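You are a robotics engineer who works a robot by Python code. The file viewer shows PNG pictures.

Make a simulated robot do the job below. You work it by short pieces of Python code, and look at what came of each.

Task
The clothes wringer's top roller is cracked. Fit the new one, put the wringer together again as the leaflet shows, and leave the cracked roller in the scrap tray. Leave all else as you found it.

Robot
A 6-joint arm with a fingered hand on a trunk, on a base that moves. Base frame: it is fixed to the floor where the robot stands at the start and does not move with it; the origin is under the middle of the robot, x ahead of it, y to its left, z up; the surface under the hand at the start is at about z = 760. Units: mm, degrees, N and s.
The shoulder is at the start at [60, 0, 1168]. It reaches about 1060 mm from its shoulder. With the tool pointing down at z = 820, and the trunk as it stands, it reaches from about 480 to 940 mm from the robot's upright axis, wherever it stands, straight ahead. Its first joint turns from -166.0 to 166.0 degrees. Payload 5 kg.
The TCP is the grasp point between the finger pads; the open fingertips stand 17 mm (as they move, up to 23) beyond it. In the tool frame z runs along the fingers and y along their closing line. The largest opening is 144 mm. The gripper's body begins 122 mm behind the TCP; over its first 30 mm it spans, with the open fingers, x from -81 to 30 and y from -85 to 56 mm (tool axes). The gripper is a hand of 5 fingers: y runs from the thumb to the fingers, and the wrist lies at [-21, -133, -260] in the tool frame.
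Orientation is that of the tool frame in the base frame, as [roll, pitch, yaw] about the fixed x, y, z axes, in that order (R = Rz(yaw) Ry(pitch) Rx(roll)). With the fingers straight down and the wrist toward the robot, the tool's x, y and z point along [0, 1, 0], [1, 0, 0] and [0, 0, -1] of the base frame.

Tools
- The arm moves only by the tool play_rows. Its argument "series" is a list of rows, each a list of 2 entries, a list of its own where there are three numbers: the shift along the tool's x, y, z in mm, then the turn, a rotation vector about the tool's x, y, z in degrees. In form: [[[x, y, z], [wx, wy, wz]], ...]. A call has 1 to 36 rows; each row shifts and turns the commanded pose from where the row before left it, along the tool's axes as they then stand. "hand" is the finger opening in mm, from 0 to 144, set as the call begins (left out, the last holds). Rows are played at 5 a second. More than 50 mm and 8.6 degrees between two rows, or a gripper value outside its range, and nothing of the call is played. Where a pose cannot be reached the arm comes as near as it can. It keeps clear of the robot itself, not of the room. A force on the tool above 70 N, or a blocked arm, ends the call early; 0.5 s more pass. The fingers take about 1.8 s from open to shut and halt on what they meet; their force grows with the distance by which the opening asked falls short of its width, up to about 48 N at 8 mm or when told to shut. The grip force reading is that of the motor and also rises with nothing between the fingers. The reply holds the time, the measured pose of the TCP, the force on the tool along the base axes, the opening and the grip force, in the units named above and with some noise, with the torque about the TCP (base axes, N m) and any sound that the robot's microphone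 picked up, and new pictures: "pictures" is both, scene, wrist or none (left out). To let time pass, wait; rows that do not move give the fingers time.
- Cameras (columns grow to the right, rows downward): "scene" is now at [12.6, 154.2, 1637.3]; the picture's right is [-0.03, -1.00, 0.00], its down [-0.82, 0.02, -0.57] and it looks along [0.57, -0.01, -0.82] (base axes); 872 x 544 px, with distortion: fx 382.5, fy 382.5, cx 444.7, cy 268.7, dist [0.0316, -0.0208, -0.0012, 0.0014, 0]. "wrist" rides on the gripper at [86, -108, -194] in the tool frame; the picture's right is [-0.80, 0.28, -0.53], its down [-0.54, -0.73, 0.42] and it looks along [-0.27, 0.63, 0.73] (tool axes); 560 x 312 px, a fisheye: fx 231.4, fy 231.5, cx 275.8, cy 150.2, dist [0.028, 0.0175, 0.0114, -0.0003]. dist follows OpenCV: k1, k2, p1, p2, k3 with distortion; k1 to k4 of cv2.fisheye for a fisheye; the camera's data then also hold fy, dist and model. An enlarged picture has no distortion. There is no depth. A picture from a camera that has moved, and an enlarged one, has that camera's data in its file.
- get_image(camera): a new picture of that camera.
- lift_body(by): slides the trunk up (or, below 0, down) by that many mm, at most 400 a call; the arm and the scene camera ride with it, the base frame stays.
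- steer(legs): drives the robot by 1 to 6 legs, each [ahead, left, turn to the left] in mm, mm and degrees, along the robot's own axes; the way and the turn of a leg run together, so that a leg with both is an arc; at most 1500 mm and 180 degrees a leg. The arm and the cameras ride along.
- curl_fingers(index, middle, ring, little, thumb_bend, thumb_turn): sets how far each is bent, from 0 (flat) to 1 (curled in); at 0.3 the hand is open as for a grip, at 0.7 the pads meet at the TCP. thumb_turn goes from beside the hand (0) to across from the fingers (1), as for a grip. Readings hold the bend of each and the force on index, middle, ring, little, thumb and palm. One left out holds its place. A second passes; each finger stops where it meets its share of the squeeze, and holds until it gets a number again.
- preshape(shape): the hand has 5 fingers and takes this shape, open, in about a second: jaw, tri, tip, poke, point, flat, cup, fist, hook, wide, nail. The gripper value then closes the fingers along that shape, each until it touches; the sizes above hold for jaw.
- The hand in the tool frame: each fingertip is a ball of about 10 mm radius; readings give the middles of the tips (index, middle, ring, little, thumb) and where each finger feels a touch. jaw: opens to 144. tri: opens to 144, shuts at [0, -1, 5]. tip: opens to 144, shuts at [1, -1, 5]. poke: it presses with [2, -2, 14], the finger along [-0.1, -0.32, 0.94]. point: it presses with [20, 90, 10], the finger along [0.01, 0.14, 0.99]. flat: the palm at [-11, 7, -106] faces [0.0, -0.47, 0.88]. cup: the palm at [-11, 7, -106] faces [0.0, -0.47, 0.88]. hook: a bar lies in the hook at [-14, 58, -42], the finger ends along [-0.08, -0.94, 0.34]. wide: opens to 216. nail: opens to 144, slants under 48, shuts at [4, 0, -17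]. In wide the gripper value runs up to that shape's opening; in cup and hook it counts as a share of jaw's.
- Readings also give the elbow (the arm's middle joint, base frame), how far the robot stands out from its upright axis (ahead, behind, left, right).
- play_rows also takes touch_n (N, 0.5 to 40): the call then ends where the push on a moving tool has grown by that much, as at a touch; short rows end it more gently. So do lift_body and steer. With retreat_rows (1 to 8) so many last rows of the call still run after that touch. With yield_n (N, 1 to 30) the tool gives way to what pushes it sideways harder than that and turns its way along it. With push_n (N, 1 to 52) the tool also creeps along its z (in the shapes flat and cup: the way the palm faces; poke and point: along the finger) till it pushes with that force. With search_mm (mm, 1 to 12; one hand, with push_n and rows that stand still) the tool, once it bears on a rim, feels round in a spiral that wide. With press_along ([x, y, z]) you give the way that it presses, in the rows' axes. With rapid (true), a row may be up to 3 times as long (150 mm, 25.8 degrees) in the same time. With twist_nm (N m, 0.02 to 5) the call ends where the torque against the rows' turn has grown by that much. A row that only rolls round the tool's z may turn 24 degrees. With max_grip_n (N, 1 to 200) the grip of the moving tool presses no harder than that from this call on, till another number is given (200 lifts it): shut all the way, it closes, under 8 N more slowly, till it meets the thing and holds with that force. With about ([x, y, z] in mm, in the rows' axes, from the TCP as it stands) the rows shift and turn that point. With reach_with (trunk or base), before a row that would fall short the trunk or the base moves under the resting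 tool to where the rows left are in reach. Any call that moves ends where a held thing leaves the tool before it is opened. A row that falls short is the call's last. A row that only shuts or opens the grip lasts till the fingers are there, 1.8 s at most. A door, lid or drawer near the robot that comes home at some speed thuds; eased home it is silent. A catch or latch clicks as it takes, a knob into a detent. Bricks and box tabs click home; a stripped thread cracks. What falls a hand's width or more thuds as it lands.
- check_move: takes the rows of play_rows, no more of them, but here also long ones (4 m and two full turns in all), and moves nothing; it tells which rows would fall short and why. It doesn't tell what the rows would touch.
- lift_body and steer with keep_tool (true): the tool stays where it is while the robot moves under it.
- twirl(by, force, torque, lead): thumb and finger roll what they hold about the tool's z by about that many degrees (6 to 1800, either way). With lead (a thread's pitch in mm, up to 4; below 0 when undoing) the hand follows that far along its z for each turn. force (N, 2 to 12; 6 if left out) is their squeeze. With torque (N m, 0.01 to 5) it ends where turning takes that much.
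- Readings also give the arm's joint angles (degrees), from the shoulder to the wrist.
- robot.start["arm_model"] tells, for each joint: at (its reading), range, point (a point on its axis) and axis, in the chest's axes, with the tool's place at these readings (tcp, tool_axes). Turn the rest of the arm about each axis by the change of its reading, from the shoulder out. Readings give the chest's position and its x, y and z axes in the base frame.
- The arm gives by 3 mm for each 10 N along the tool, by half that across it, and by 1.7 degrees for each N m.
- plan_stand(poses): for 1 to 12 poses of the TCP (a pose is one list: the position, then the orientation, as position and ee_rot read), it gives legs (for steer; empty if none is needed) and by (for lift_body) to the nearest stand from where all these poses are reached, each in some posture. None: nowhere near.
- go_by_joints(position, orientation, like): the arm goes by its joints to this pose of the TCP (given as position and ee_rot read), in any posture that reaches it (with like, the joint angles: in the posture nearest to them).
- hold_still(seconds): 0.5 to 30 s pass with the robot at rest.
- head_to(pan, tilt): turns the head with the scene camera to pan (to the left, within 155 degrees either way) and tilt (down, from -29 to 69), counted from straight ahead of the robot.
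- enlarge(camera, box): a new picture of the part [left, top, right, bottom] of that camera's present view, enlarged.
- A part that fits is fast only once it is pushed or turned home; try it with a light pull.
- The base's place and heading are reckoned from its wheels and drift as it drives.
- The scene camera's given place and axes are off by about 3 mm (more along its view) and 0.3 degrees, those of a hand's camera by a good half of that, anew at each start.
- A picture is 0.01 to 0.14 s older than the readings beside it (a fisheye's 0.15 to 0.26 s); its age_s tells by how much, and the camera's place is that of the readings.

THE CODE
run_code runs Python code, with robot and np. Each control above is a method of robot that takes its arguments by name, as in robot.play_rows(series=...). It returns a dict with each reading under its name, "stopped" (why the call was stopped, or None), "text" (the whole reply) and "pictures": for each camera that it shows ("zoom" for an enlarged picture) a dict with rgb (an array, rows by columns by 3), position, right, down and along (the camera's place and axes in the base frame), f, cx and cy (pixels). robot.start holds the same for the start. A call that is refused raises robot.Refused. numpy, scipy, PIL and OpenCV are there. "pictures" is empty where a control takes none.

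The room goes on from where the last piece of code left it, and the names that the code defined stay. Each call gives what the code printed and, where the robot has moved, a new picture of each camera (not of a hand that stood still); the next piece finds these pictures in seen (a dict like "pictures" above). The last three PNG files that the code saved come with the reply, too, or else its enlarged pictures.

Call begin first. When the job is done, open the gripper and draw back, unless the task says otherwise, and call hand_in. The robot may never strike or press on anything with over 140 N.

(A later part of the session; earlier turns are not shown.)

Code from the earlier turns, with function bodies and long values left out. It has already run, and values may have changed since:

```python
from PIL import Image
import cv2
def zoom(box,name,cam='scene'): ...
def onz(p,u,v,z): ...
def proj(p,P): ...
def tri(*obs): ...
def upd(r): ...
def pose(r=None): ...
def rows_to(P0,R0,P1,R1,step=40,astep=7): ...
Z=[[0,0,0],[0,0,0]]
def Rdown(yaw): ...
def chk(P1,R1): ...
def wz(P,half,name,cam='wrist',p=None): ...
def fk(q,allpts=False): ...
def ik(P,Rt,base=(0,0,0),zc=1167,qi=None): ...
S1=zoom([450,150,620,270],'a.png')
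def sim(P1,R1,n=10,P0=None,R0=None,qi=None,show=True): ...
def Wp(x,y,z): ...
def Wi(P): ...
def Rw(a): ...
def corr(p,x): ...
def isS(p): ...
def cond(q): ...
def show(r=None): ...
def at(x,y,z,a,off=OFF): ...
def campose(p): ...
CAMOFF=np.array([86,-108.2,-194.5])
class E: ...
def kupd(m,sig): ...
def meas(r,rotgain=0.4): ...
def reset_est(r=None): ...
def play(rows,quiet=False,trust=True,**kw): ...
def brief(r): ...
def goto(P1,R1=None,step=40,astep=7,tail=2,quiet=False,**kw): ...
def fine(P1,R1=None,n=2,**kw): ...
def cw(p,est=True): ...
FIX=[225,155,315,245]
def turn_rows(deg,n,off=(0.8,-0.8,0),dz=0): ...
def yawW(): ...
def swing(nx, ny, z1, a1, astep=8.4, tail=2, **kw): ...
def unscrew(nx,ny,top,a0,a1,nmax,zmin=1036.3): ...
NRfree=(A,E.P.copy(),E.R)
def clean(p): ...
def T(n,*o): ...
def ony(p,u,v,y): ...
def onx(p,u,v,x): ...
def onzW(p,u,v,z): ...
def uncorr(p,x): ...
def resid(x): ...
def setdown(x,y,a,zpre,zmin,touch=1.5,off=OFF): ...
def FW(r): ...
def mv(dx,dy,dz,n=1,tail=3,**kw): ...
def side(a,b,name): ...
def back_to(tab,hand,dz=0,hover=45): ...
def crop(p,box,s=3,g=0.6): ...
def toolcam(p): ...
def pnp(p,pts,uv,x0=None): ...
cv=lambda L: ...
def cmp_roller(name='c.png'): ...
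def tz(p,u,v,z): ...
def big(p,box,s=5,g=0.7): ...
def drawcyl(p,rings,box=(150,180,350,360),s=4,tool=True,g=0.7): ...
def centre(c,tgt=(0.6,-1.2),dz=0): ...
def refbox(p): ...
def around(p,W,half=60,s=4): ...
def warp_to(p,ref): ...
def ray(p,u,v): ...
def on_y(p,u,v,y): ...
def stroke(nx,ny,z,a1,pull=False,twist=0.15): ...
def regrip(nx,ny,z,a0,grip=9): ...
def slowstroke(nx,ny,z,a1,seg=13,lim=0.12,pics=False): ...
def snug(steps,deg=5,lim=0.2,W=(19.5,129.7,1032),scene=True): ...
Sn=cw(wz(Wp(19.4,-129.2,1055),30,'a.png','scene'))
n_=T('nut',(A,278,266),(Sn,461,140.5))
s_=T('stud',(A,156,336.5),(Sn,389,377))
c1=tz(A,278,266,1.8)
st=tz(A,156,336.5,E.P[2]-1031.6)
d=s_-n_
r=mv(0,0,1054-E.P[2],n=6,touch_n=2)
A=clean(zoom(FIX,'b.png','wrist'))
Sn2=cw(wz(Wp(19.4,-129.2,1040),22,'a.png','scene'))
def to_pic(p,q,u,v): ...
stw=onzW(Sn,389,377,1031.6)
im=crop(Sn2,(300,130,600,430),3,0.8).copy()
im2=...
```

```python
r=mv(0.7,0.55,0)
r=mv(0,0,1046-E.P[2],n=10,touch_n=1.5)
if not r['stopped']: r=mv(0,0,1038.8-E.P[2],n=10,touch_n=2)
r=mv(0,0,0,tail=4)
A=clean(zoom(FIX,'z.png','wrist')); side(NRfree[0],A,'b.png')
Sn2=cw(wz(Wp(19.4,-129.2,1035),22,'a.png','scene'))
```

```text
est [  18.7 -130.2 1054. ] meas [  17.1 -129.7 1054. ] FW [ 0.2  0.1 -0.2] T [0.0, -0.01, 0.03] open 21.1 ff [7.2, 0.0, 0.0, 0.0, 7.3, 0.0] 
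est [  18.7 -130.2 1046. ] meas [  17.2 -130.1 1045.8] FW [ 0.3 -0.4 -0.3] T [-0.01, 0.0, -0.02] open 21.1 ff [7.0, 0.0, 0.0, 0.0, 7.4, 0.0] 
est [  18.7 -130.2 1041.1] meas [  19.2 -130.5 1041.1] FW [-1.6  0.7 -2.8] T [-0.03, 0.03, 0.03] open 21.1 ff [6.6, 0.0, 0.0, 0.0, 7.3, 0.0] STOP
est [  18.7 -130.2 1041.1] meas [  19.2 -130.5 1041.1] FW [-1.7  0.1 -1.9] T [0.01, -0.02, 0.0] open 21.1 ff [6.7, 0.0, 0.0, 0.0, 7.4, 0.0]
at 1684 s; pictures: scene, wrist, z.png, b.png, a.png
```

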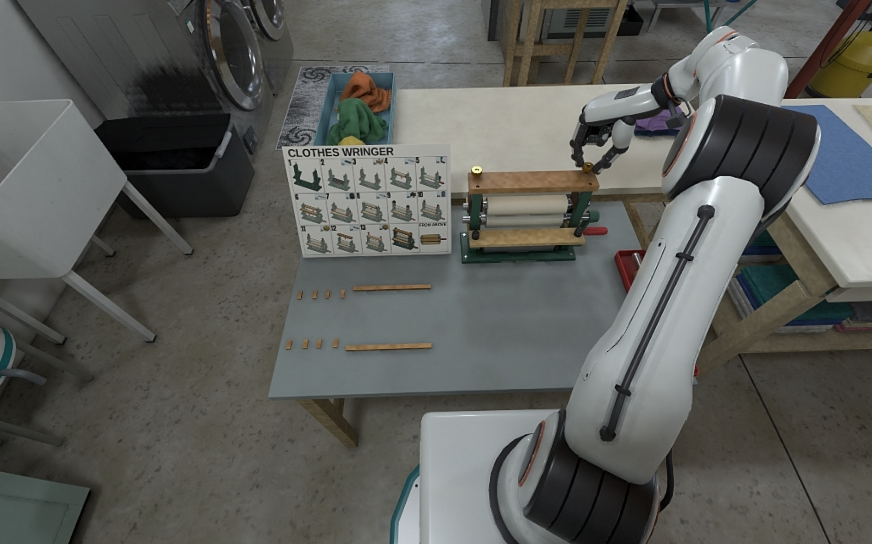

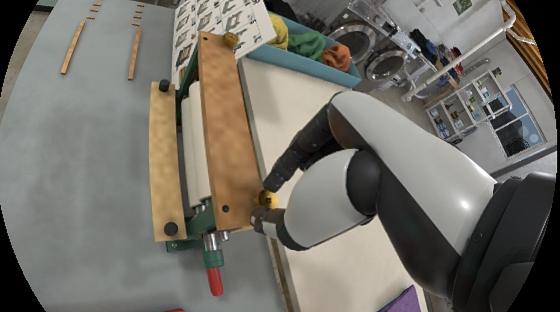

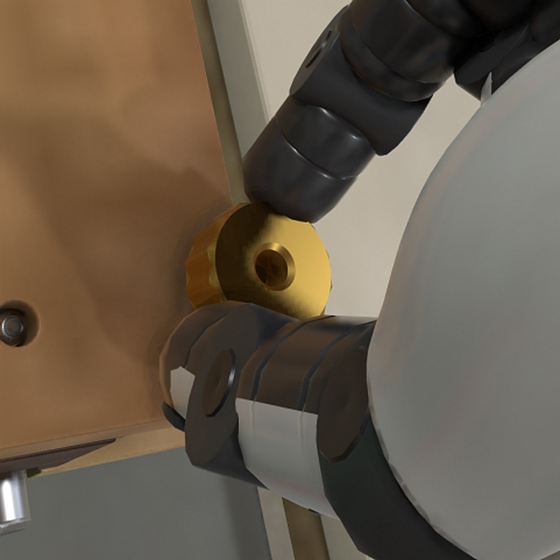

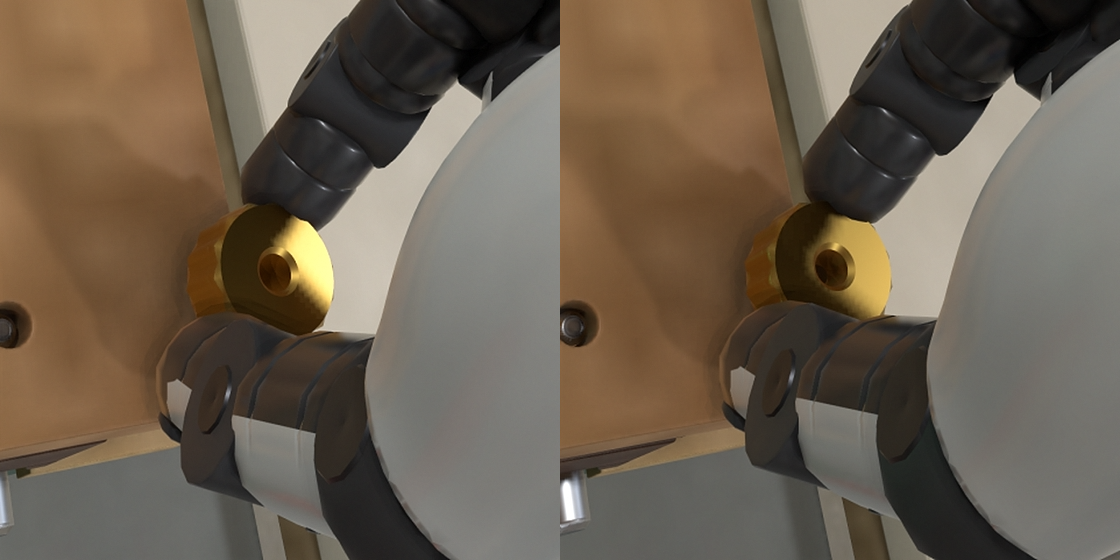

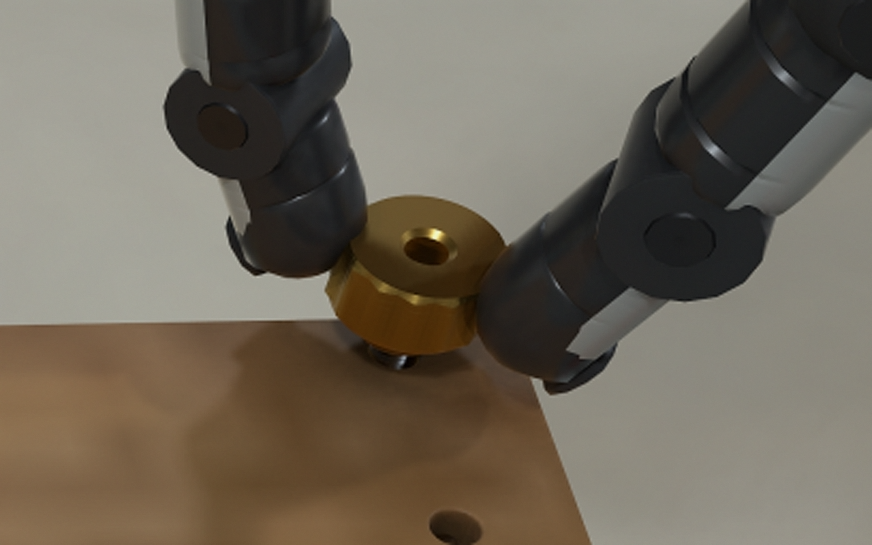

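```python
r=mv(-0.6,0,-2.0,n=3,tail=4)
r=play(turn_rows(130,16,off=(0.6,0,0),dz=0.6)+[Z]*3,trust=False,twist_nm=0.15); print(FW(r))
r=mv(0,0,2.5,tail=4); r=mv(0,0,-2.5)
NX,NY=19.2,-129.2; tot=130; top=1037.7
for k in range(4):
    z=max(1036.6,top-0.3)
    if not regrip(NX,NY,z,145): break
    st,d=stroke(NX,NY,z-0.4,15,pull=(k<1)); tot+=d; top-=d/360
    if st: break
print('total',tot,'top',top)
r=play([Z],hand=40,quiet=True,trust=False,pictures='none')
r=swing(NX,NY,1037,145,tail=3); brief(r)
A=clean(zoom(FIX,'b.png','wrist'))
Sn3=cw(wz(Wp(19.4,-129.2,1035),22,'a.png','scene'))
```

```text
est [  18.1 -130.2 1039.1] meas [  16.8 -131.1 1040.6] FW [0.7 0.1 1.8] T [0.04, 0.0, -0.02] open 21.2 ff [7.5, 0.0, 0.1, 0.1, 7.6, 0.1] 
t1688.9 est [  17.05 -129.98 1038.5 ] meas [  16.7 -129.7 1039.8] rot [-179.8    -0.3    14.76] F [2.97, 1.8, 0.75] T [0.03, 0.0, 0.01] open 24.6 grip 8.7 ff [8.0, 0.0, 0.0, 0.0, 7.6, 0.1]  
[3.38 0.81 0.75]
est [  17.1 -130.  1041. ] meas [  15.8 -128.1 1038.4] FW [ 4.9  0.7 -3.1] T [0.02, 0.02, 0.0] open 24.6 ff [8.0, 0.1, 0.1, 0.0, 7.1, 0.1] 
est [  17.1 -130.  1038.5] meas [  15.9 -128.2 1037.9] FW [ 5.   1.1 -0.2] T [0.01, -0.02, 0.03] open 24.6 ff [7.9, 0.0, 0.0, 0.0, 7.7, 0.0] 
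  grip 21.7 7.9 7.2 [-0.7, 11.1, 5.7] [0.9, -13.0, 4.3] FW [0.2 0.1 0.3]
turned 130 z 1037.0 FW [ 1.4 -2.7  0. ] T [-0.01, -0.05, 0.02] open 21.3 ff 9.0,5.7   pull -3.2
  grip 23.9 3.9 3.2 [-0.9, 11.7, 5.6] [1.2, -14.2, 3.9] FW [ 0.1  0.2 -0. ]
turned 130 z 1036.6 FW [-0.2 -3.1  2.2] T [-0.01, -0.04, 0.02] open 19.3 ff 9.2,6.3  
  grip 19.7 8.0 7.9 [-1.9, 10.2, 5.8] [1.6, -13.7, 4.3] FW [-0.1 -0.1  0.1]
turned 130 z 1036.3 FW [ 0.5 -2.4 -0. ] T [-0.01, 0.03, 0.03] open 20.9 ff 9.9,6.4  
  grip 21.1 3.7 3.9 [-0.8, 11.4, 6.1] [1.6, -14.6, 4.0] FW [-0.2 -0.2  0. ]
turned 130 z 1036.2 FW [ 0.6 -2.5  0.1] T [-0.02, 0.01, 0.03] open 19.7 ff 9.2,5.7  
total 649.8958744561174 top 1036.2558447931776
t1745.2 est [  20.16 -129.79 1035.73] meas [  20.3 -129.9 1034.6] rot [179.9   -0.2  144.96] F [-0.44, 0.2, 0.66] T [-0.01, 0.02, -0.03] open 42.2 grip 0.0 ff [0.0, 0.1, 0.1, 0.0, 0.1, 0.0]
at 1745 s; pictures: scene, wrist, b.png, a.png
```

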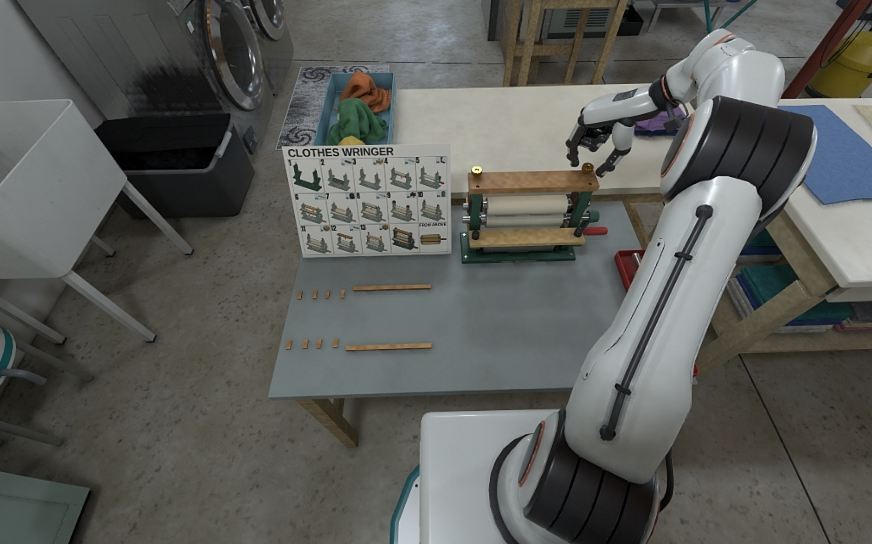

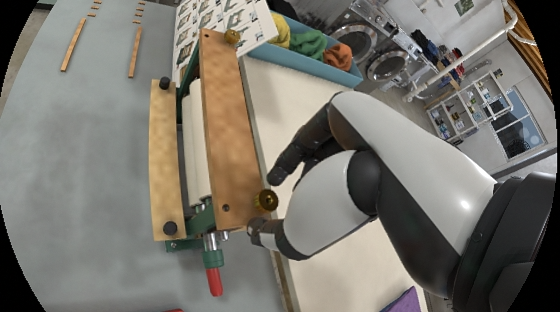

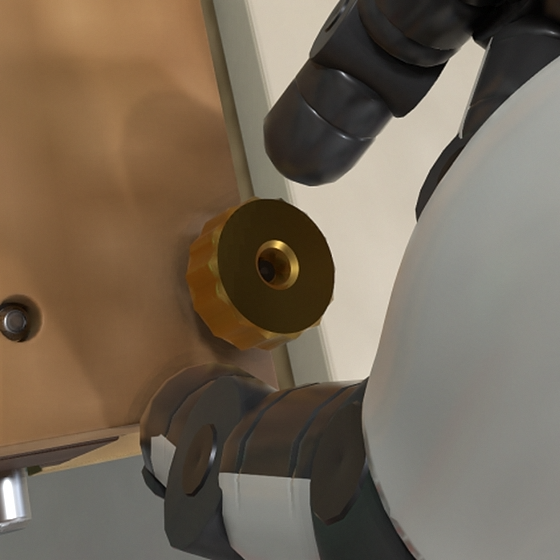

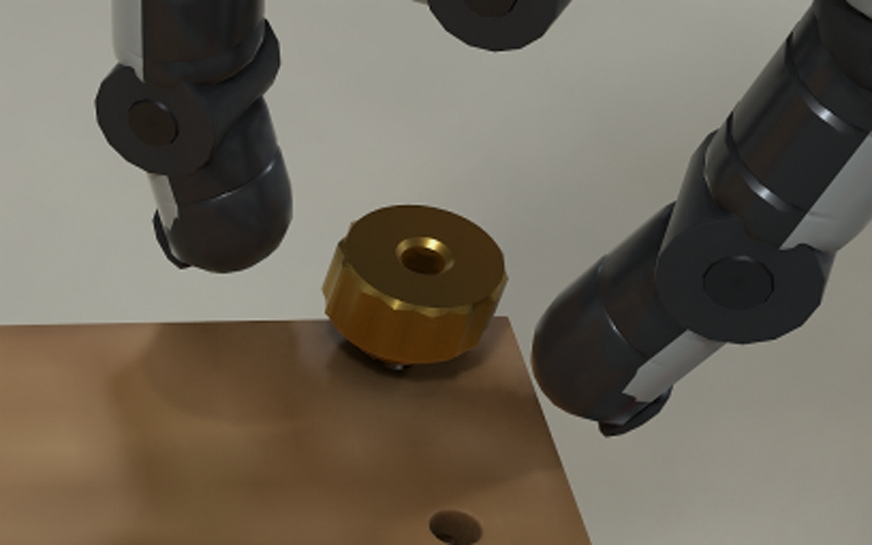

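```python
for k in range(6):
    if not regrip(NX,NY,1036.6,145): break
    st,d=stroke(NX,NY,1036.3,15,twist=0.12); tot+=d; top-=d/360
    if st: break
print('total',tot,'top',top)
r=play([Z],hand=40,quiet=True,trust=False,pictures='none')
r=swing(NX,NY,1037,145,tail=3); brief(r)
A=clean(zoom(FIX,'b.png','wrist'))
Sn4=cw(wz(Wp(19.4,-129.2,1035),22,'z.png','scene'))
Image.fromarray(np.hstack([p[100:545,200:650] for p in (warp_to(S1,Sn4),warp_to(Sn3,Sn4),Sn4['rgb'])])).save('a.png')
```

```text
grip 22.7 7.8 7.6 [-1.7, 11.3, 5.5] [1.9, -13.4, 4.1] FW [0.3 0.1 0.1]
turned 130 z 1036.3 FW [ 0.1 -2.8 -0. ] T [-0.06, -0.01, 0.02] open 22.7 ff 9.1,5.8  
  grip 19.9 9.1 8.4 [-2.1, 11.4, 5.6] [1.0, -14.0, 4.5] FW [0.4 0.5 0.1]
turned 130 z 1036.3 FW [ 1.1 -3.3  0.7] T [-0.04, -0.03, 0.02] open 19.5 ff 9.9,6.6  
  grip 21.4 4.9 5.2 [-1.1, 10.6, 4.2] [1.4, -15.2, 3.2] FW [-0.1  0.2  0.1]
turned 130 z 1036.3 FW [ 2.  -2.7  0.1] T [-0.01, -0.02, -0.01] open 22.0 ff 9.8,6.5  
  grip 22.5 8.6 7.4 [-0.4, 10.6, 5.5] [0.9, -15.7, 4.3] FW [0.3 0.4 0.2]
turned 130 z 1036.3 FW [ 0.6 -2.8  0.3] T [-0.04, -0.02, 0.04] open 21.2 ff 9.2,6.4  
  grip 19.2 7.9 9.2 [-0.2, 11.5, 6.0] [0.8, -15.1, 3.5] FW [-0.  -0.6  0.1]
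turned 130 z 1036.3 FW [ 3.6 -2.2  0.1] T [-0.02, -0.01, 0.01] open 20.1 ff 9.5,5.8  
  grip 18.9 8.4 8.9 [1.3, 10.5, 5.4] [-0.3, -14.5, 4.2] FW [-0.1 -0.2  0.1]
turned 130 z 1036.3 FW [ 3.  -2.1  0.4] T [0.01, 0.01, 0.03] open 21.4 ff 10.1,6.8  
total 1430.199936873483 top 1034.0883335086849
t1817.1 est [  19.04 -129.41 1036.8 ] meas [  18.8 -129.2 1037. ] rot [-179.9     0.1   145.06] F [-0.09, -0.12, 0.38] T [0.01, 0.04, 0.01] open 41.9 grip 0.1 ff [0.1, 0.0, 0.1, 0.1, 0.0, 0.0]
at 1817 s; pictures: scene, wrist, b.png, z.png, a.png
```

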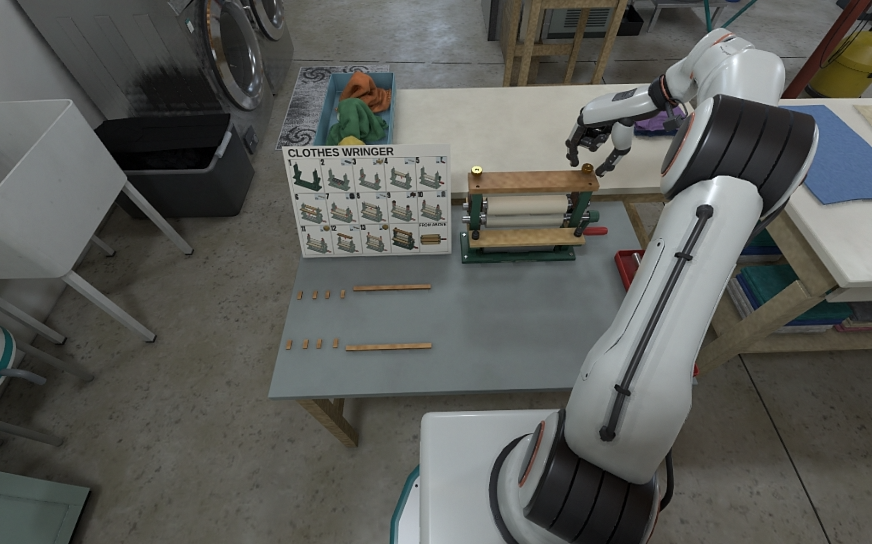

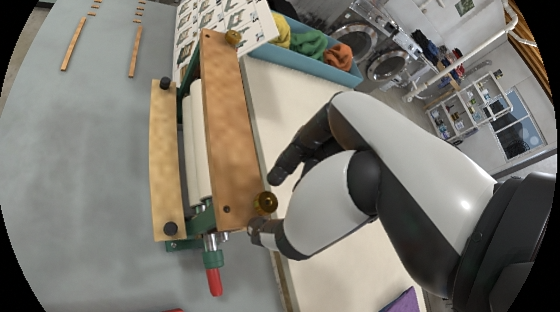

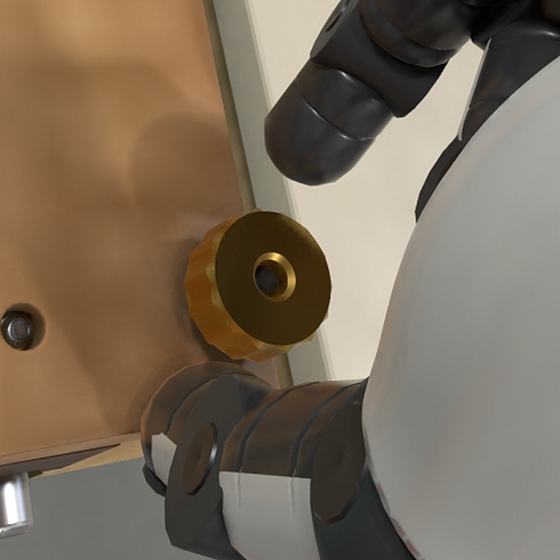

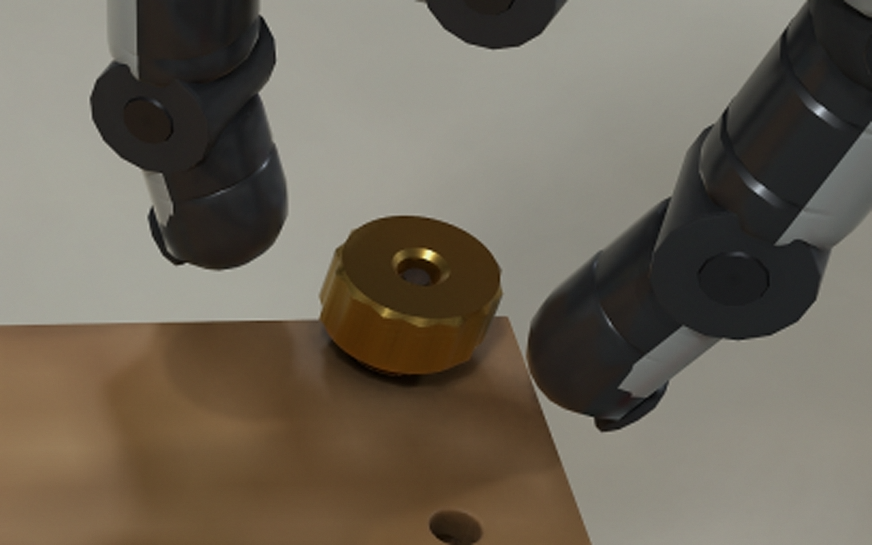

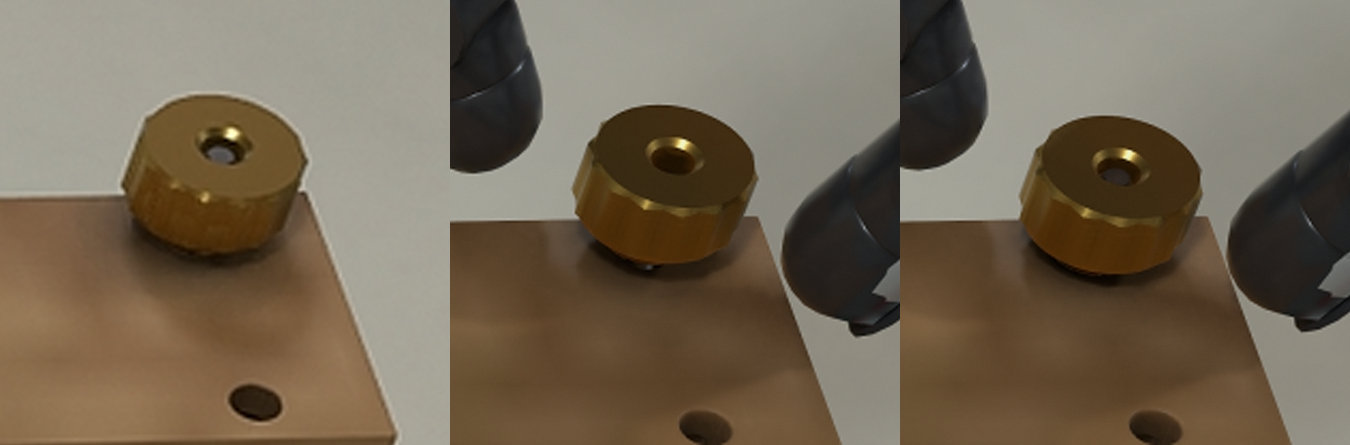

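```python
c=tz(A,274,276,E.P[2]-1034.7); print(c)
r=centre(c,(0.5,-0.8),dz=-0.3)
r=play([Z]*3,hand=0,max_grip_n=15,trust=False); show()
def snug2(steps,deg=10,lim=0.15):
    Ts=[]
    for i in range(steps):
        r=play(turn_rows(deg,3,off=(0.5,-0.8,0))+[Z]*3,quiet=True,trust=False,pictures='none')
        Tz=np.mean([r['wrist_torque'][2]]+[upd(robot.hold_still(seconds=0.5))['wrist_torque'][2] for j in range(2)]); Ts.append(Tz)
        print(f"  a {yawW():.0f} Tz {Tz:.3f} FW {FW(r).round(1)} open {r['opening']} ff {r['finger forces'][0]},{r['finger forces'][4]} {r.get('sound','')} {r['stopped'] or ''}")
        if Tz>lim or r['stopped'] or np.linalg.norm(FW(r))>9: break
    return Ts
Ts=snug2(12,lim=0.08)
A=clean(zoom(FIX,'b.png','wrist'))
```

```text
[ 0.11 -1.74  2.1 ]
shift [-0.21 -0.99  0.  ]
est [  18.8 -130.4 1036.5] meas [  18.8 -129.7 1036.9] FW [-0.1  0.2  0.3] T [-0.01, 0.0, 0.02] open 41.9 ff [0.0, 0.0, 0.0, 0.0, 0.1, 0.0] 
t1820.2 est [  18.83 -130.41 1036.5 ] meas [  20.1 -129.1 1034.9] rot [-180.      0.1   145.06] F [0.79, 0.81, 0.13] T [0.03, -0.04, 0.06] open 19.9 grip 15.3 ff [14.3, 0.0, 0.0, 0.1, 11.8, 0.0]  
W [  20.15 -129.09 1034.9 ] yaw 145.1 tips [1.1, 18.1, 6.5] [0.3, -22.3, 3.9] touch [[0.4, 11.4, 6.1], None, None, None, [0.7, -13.1, 3.7]] mean [0.79, 0.81, 0.13] q [28.4, 45.1, 0.0, 63.2, 14.5, 85.0, -121.3]
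  a 135 Tz 0.030 FW [2.5 1.4 0.3] open 19.9 ff 14.4,12.1  
  a 125 Tz 0.050 FW [ 4.7  1.5 -0. ] open 19.9 ff 16.1,11.1  
  a 115 Tz 0.053 FW [4.7 1.9 0.1] open 19.7 ff 16.6,11.2  
  a 105 Tz 0.053 FW [4.5 0.7 0.2] open 19.7 ff 16.8,11.6  
  a 95 Tz 0.073 FW [ 4.4 -0.6 -0.4] open 19.7 ff 16.5,11.9  
  a 85 Tz 0.083 FW [ 1.4 -1.1 -0.1] open 19.7 ff 16.0,13.1
at 1834 s; pictures: scene, wrist, b.png
```

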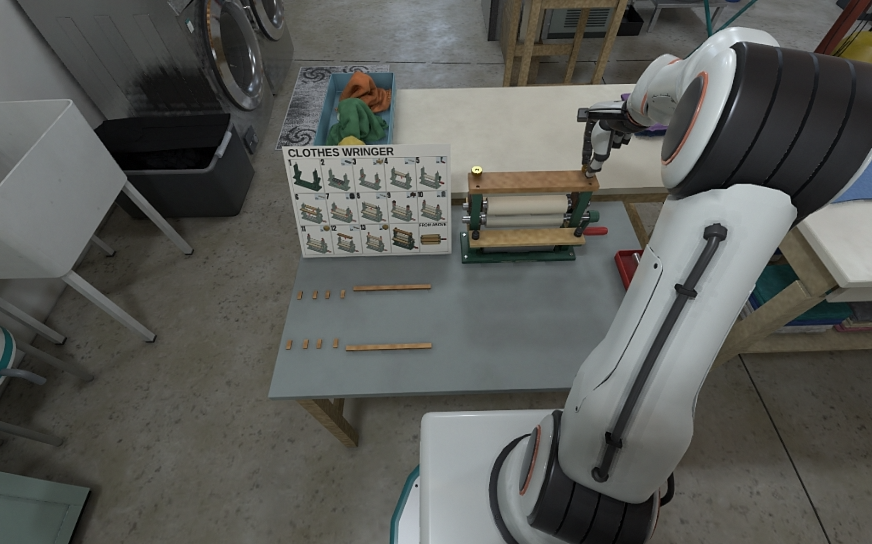

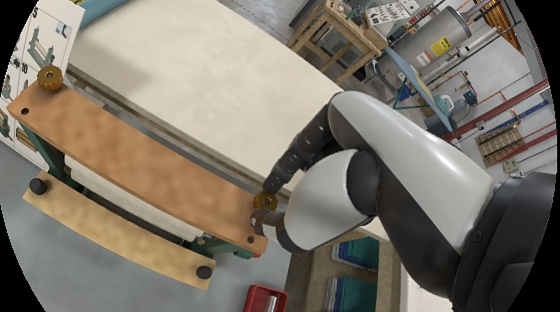

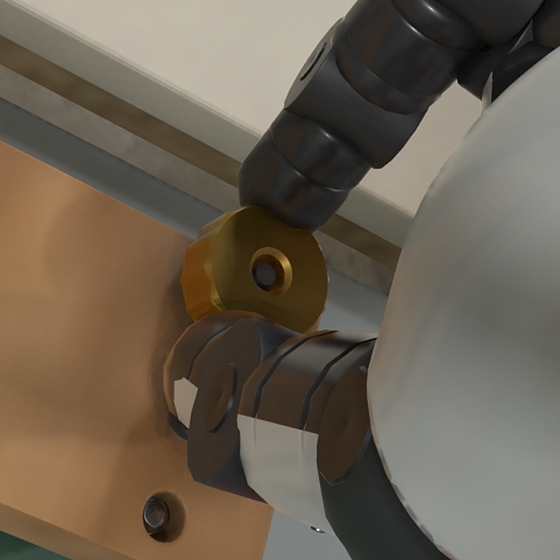

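```python
Ts=snug2(7,lim=0.165)
A=clean(zoom(FIX,'b.png','wrist'))
```

```text
a 75 Tz 0.120 FW [ 3.8 -2.5 -0. ] open 19.7 ff 16.7,12.8  
  a 65 Tz 0.137 FW [ 1.  -2.9  0.4] open 18.8 ff 15.1,13.3  
  a 55 Tz 0.150 FW [ 2.3 -2.8 -0.1] open 18.7 ff 15.8,13.4  
  a 45 Tz 0.207 FW [ 1.2 -2.5  0.2] open 18.7 ff 16.2,14.0
at 1843 s; pictures: scene, wrist, b.png
```

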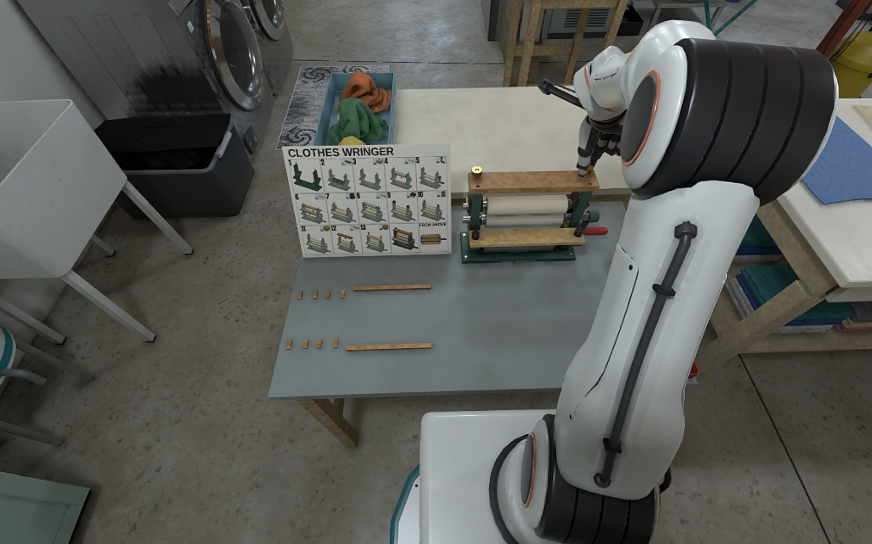

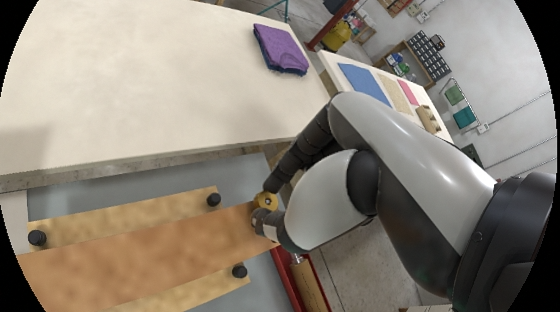

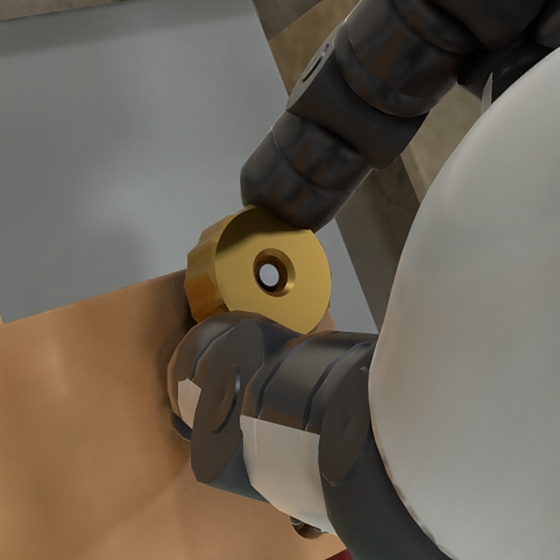

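```python
r=play([Z]*3,hand=42,trust=False)
r=mv(0,0,50,n=8,touch_n=3)
r=goto(*at(-60,-60,1130,90),hand=80)
B=cw(zoom([450,150,620,270],'b.png')); side(S1,B,'a.png'); SFIN=B
SLf=cw(wz(Wp(19.5,129.7,1030),22,'z.png','scene')); SRf=cw(wz(Wp(19.4,-129.2,1030),22,'z.png','scene'))
Image.fromarray(np.vstack([np.hstack([warp_to(S1,p)[60:460,200:650],p['rgb'][60:460,200:650]]) for p in (SLf,SRf)])).save('c.png')
```

```text
t1845.3 est [  18.17 -131.69 1036.51] meas [  18.4 -130.1 1036.5] rot [179.8   -0.1   45.16] F [0.6, -0.34, 0.25] T [0.01, 0.02, -0.01] open 44.1 grip 0.0 ff [0.0, 0.1, 0.0, 0.1, 0.0, 0.1]  
est [  18.2 -131.7 1086.5] meas [  19.4 -130.5 1085.8] FW [-0.   0.   0.2] T [-0.01, -0.01, 0.0] open 44.1 ff [0.0, 0.0, 0.0, 0.0, 0.1, 0.0] 
t1850.4 est [ -59.08  -59.14 1129.31] meas [ -58.9  -58.  1129. ] rot [-180.      0.3    90.06] F [-0.14, 0.2, 0.01] T [-0.01, -0.03, -0.02] open 77.1 grip 0.0 ff [0.1, 0.0, 0.0, 0.0, 0.1, 0.0]
at 1850 s; pictures: scene, wrist, a.png, z.png, c.png
```

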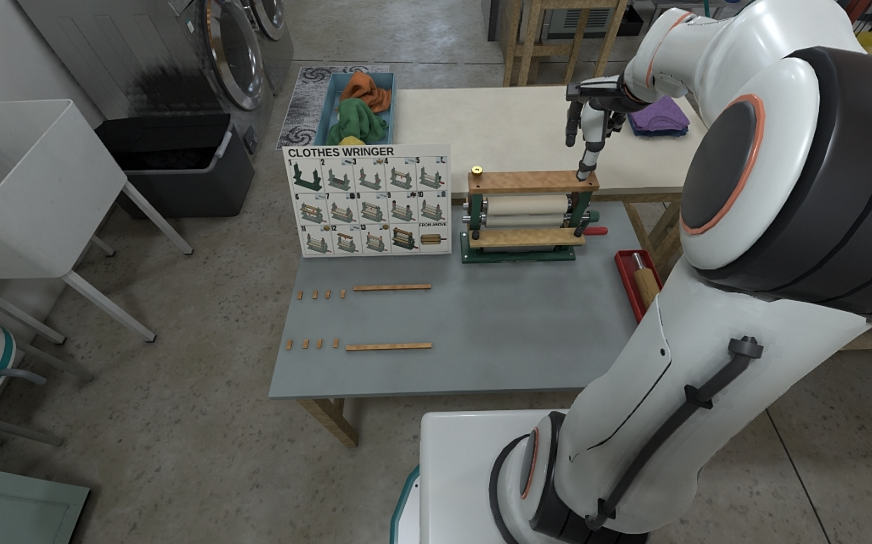

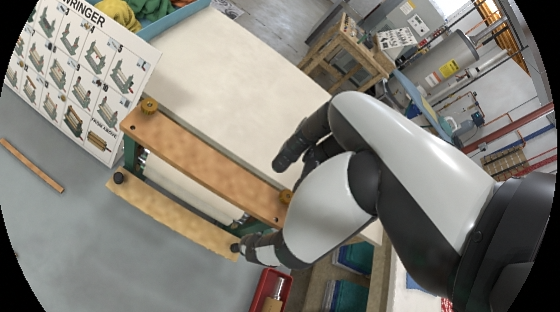

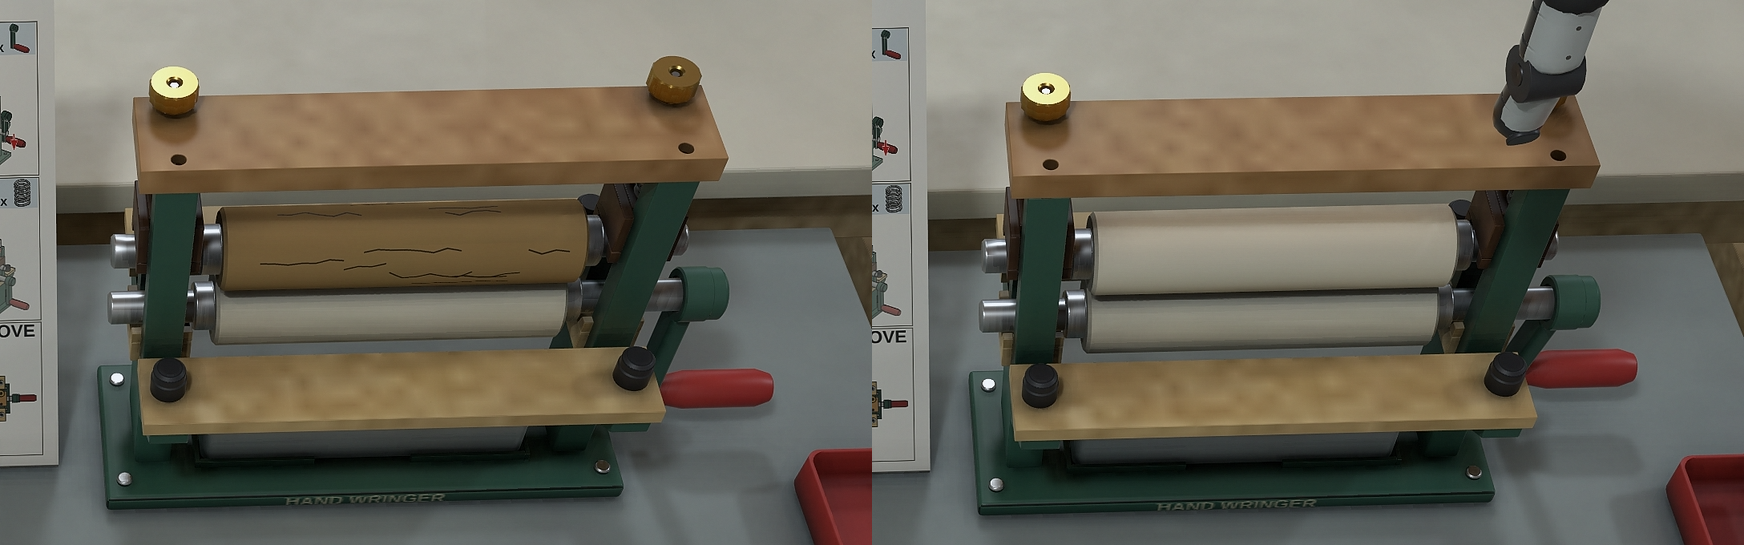

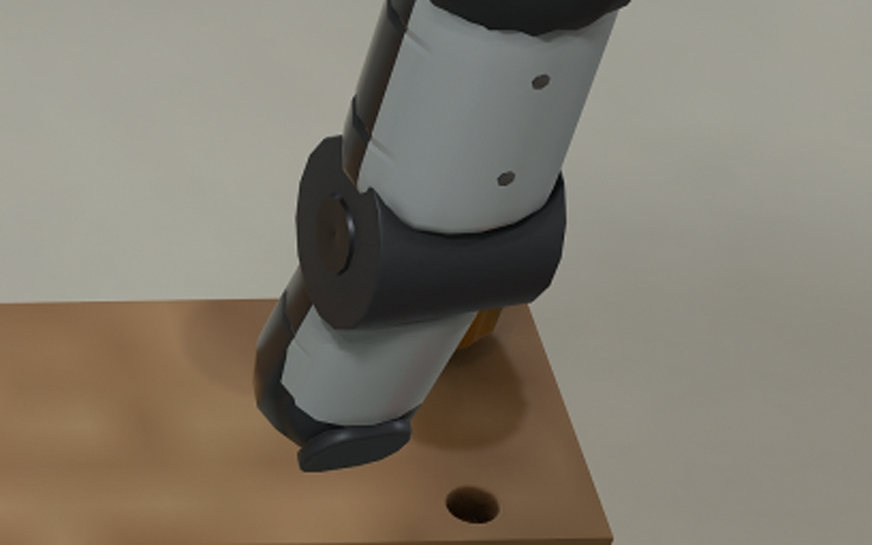

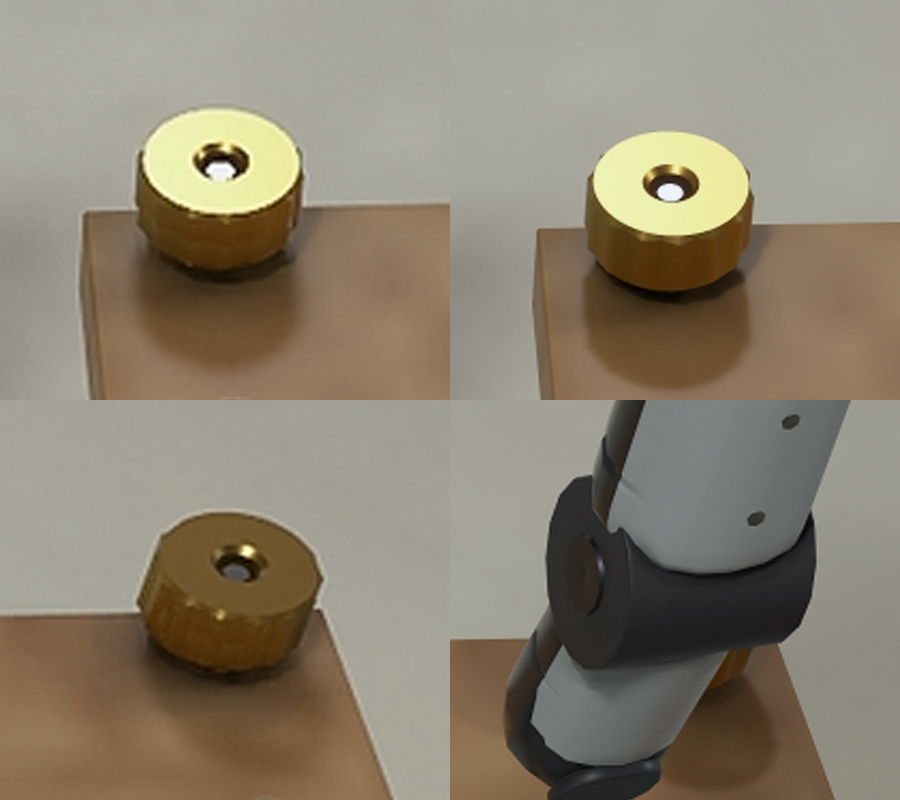

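```python
wp=robot.get_image(camera='wrist')['pictures']['wrist']; tcw=toolcam(wp)
res={1:[],-1:[]}
for sgn in (1,-1):
  for x in (-260,-220,-190):
    for y in range(-150,181,30):
      for z in (800,820):
        for a in (0,15,30,45,135,150,165,180):
            P,R=at(x,y,z,a); tg=Wp(0,130*sgn,992); t=R.inv().apply(tg-P); u,v=proj(tcw,t)[0]
            cam=Wi(P+R.apply(CAMOFF)); d=np.array([0,130*sgn,992])-cam
            az=np.degrees(np.arctan2(abs(d[0]),abs(d[1])))
            free=(20<u<530 and 12<v<300) and (u<240 or v<85+max(0,u-340)*0.45) and (R.inv().apply(tg-P)-CAMOFF)@np.array(tcw['along'])>0
            if free and cam[0]<-110: res[sgn].append((round(az),x,y,z,a,round(u),round(v),cam.round(0).tolist()))
for s_ in res: 
    print(s_); [print(q) for q in sorted(res[s_])[:8]]
```

```text
1
(35, -190, -150, 800, 180, 460, 77, [-275.0, -257.0, 994.0])
(35, -190, -150, 820, 180, 451, 83, [-275.0, -257.0, 1014.0])
(38, -220, -150, 800, 180, 467, 88, [-306.0, -257.0, 994.0])
(38, -220, -150, 820, 180, 458, 94, [-306.0, -257.0, 1014.0])
(38, -190, -120, 800, 180, 465, 85, [-275.0, -227.0, 994.0])
(38, -190, -120, 820, 180, 456, 92, [-275.0, -227.0, 1014.0])
(40, -190, -150, 800, 165, 431, 36, [-300.0, -232.0, 994.0])
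(40, -190, -150, 820, 165, 422, 43, [-300.0, -232.0, 1014.0])
-1
(25, -190, 180, 800, 45, 418, 20, [-205.0, 316.0, 994.0])
(25, -190, 180, 820, 45, 410, 27, [-205.0, 316.0, 1014.0])
(26, -190, 150, 800, 45, 413, 15, [-205.0, 286.0, 994.0])
(26, -190, 150, 820, 45, 405, 22, [-205.0, 286.0, 1014.0])
(28, -220, 180, 820, 45, 401, 16, [-235.0, 316.0, 1014.0])
(28, -190, 120, 820, 45, 399, 16, [-205.0, 256.0, 1014.0])
(78, -190, -150, 800, 150, 487, 127, [-318.0, -200.0, 994.0])
(78, -190, -150, 820, 150, 473, 134, [-318.0, -200.0, 1014.0])
at 1850 s; pictures: none, as the robot has not moved
```

```python
r=goto(*at(-200,-90,1090,165),hand=40)
r=goto(*at(-200,-100,815,165),step=30,tail=3)
VL=wz(Wp(0,130,985),40,'a.png','wrist')
Image.fromarray(crop(VL,(0,0,VL['rgb'].shape[1],VL['rgb'].shape[0]),2,0.6)).save('a.png')
B=cw(zoom([450,150,620,270],'b.png'))
```

```text
t1853.4 est [-198.5   -89.17 1090.13] meas [-197.3  -88.5 1090.2] rot [ 179.7     0.   -194.84] F [-0.18, -0.33, 0.11] T [0.0, 0.01, -0.02] open 37.8 grip 0.1 ff [0.0, 0.0, 0.0, 0.0, 0.1, 0.1]  
t1856.1 est [-198.69  -99.4   814.53] meas [-198.5  -98.7  813.9] rot [ 179.7    -0.1  -194.84] F [0.49, -0.2, -1.02] T [0.03, 0.0, 0.02] open 37.8 grip 0.0 ff [0.0, 0.1, 0.1, 0.1, 0.0, 0.1]
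at 1856 s; pictures: scene, wrist, a.png, b.png
```

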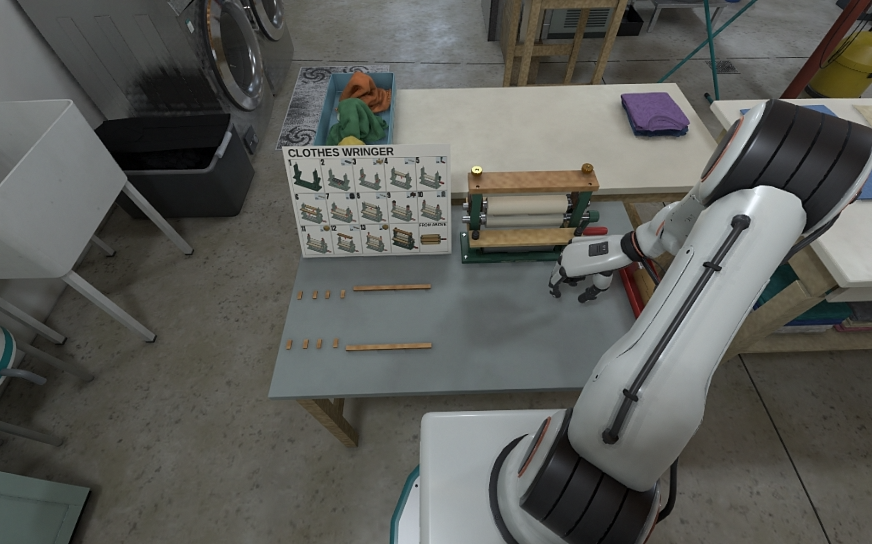

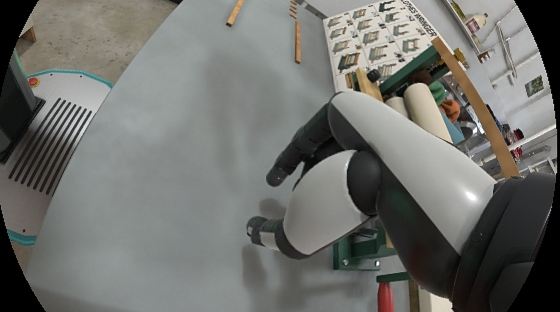

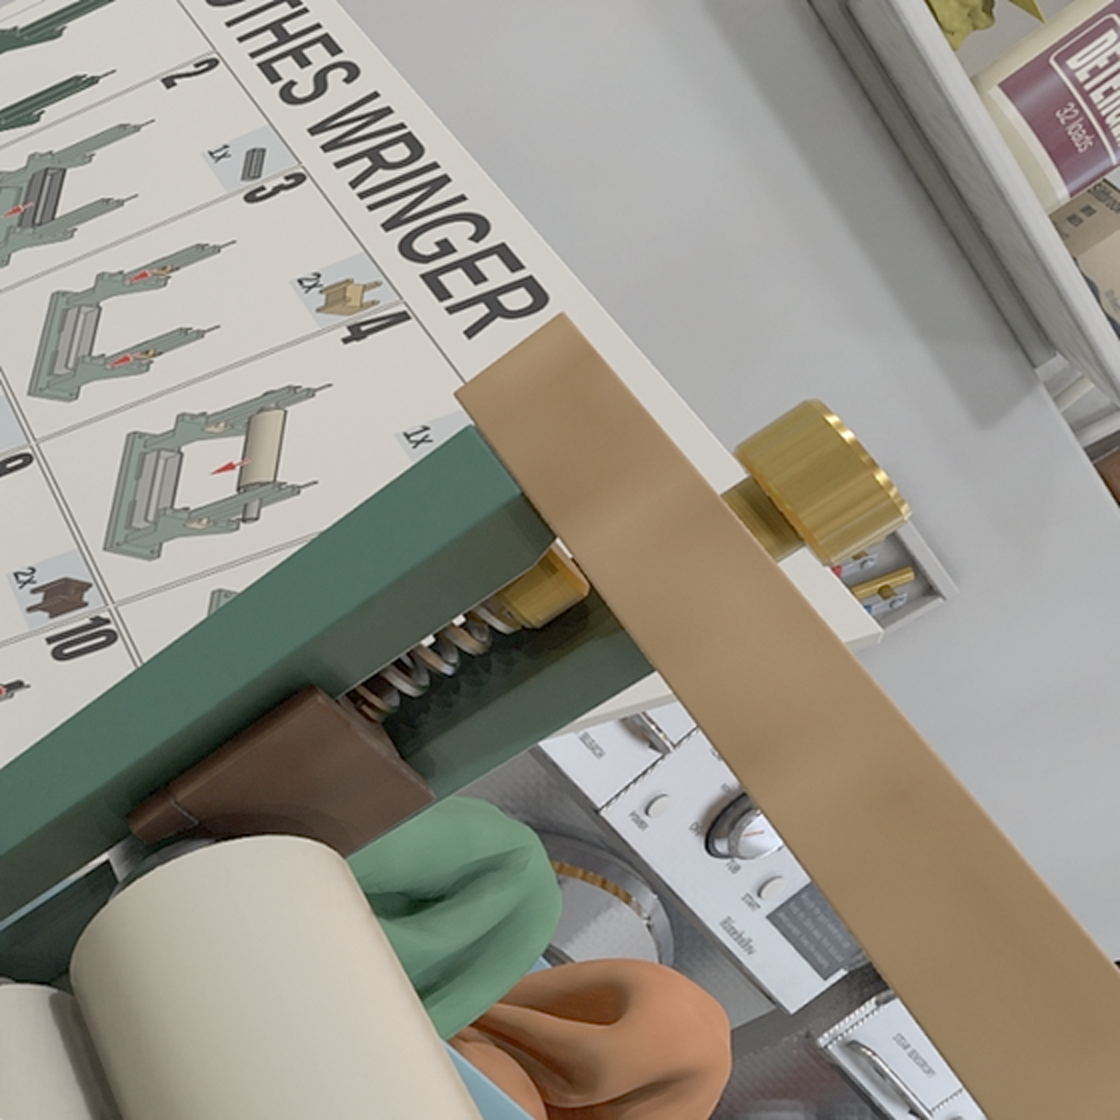

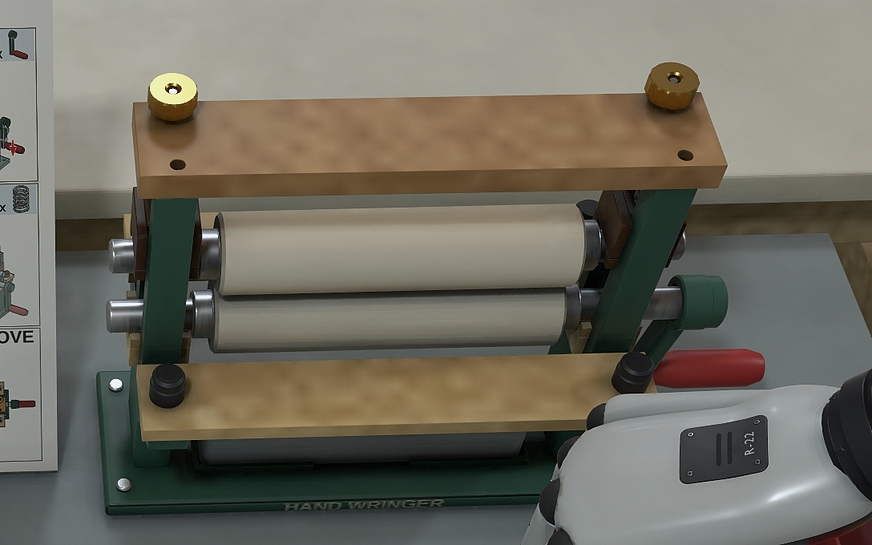

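```python
r=goto(*at(-200,-90,1090,165))
r=goto(*at(-150,60,1090,90))
r=goto(*at(-210,160,1080,38))
print(chk(*at(-210,170,825,38)))
sim(*at(-210,170,825,38),n=5)
SRf=cw(wz(Wp(19.4,-129.2,1030),22,'z.png','scene'))
Image.fromarray(np.hstack([warp_to(S1,SRf)[60:460,200:650],SRf['rgb'][60:460,200:650]])).save('c.png')
TRf=zoom([590,235,730,395],'b.png')
```

```text
t1858.1 est [-199.11  -89.16 1090.49] meas [-199.3  -89.4 1091.8] rot [-179.9     0.1  -194.74] F [-0.67, 0.1, 1.63] T [0.01, -0.04, -0.02] open 37.8 grip 0.1 ff [0.0, 0.0, 0.0, 0.0, 0.0, 0.0]  
t1860.7 est [-149.66   59.89 1090.12] meas [-149.3   59.8 1090.1] rot [179.9    0.    89.66] F [0.23, 0.32, -0.16] T [0.0, -0.02, -0.02] open 37.9 grip 0.1 ff [0.0, 0.0, 0.1, 0.0, 0.1, 0.0]  
t1863.6 est [-210.21  159.24 1079.56] meas [-211.   158.7 1079. ] rot [179.9    0.3   38.06] F [-0.38, 0.11, -0.09] T [0.03, -0.03, -0.05] open 37.9 grip 0.1 ff [0.0, 0.0, 0.0, 0.0, 0.0, 0.0]  
every row is in reach
fingertips at the last pose, as now bent (base frame): [[574.0, 220.0, 819.0], [537.0, 228.0, 892.0], [520.0, 211.0, 903.0], [510.0, 200.0, 913.0], [523.0, 253.0, 821.0]]
[[-28.  -1. 131. -64.  63.  93.   0.]
 [-29.   5. 133. -67.  57. 103.   0.]
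 [-29.  12. 134. -72.  52. 114.   0.]
 [-29.  20. 133. -78.  47. 125.   0.]
 [-29.  29. 132. -85.  45. 136.   0.]]
at 1864 s; pictures: scene, wrist, z.png, c.png, b.png
```

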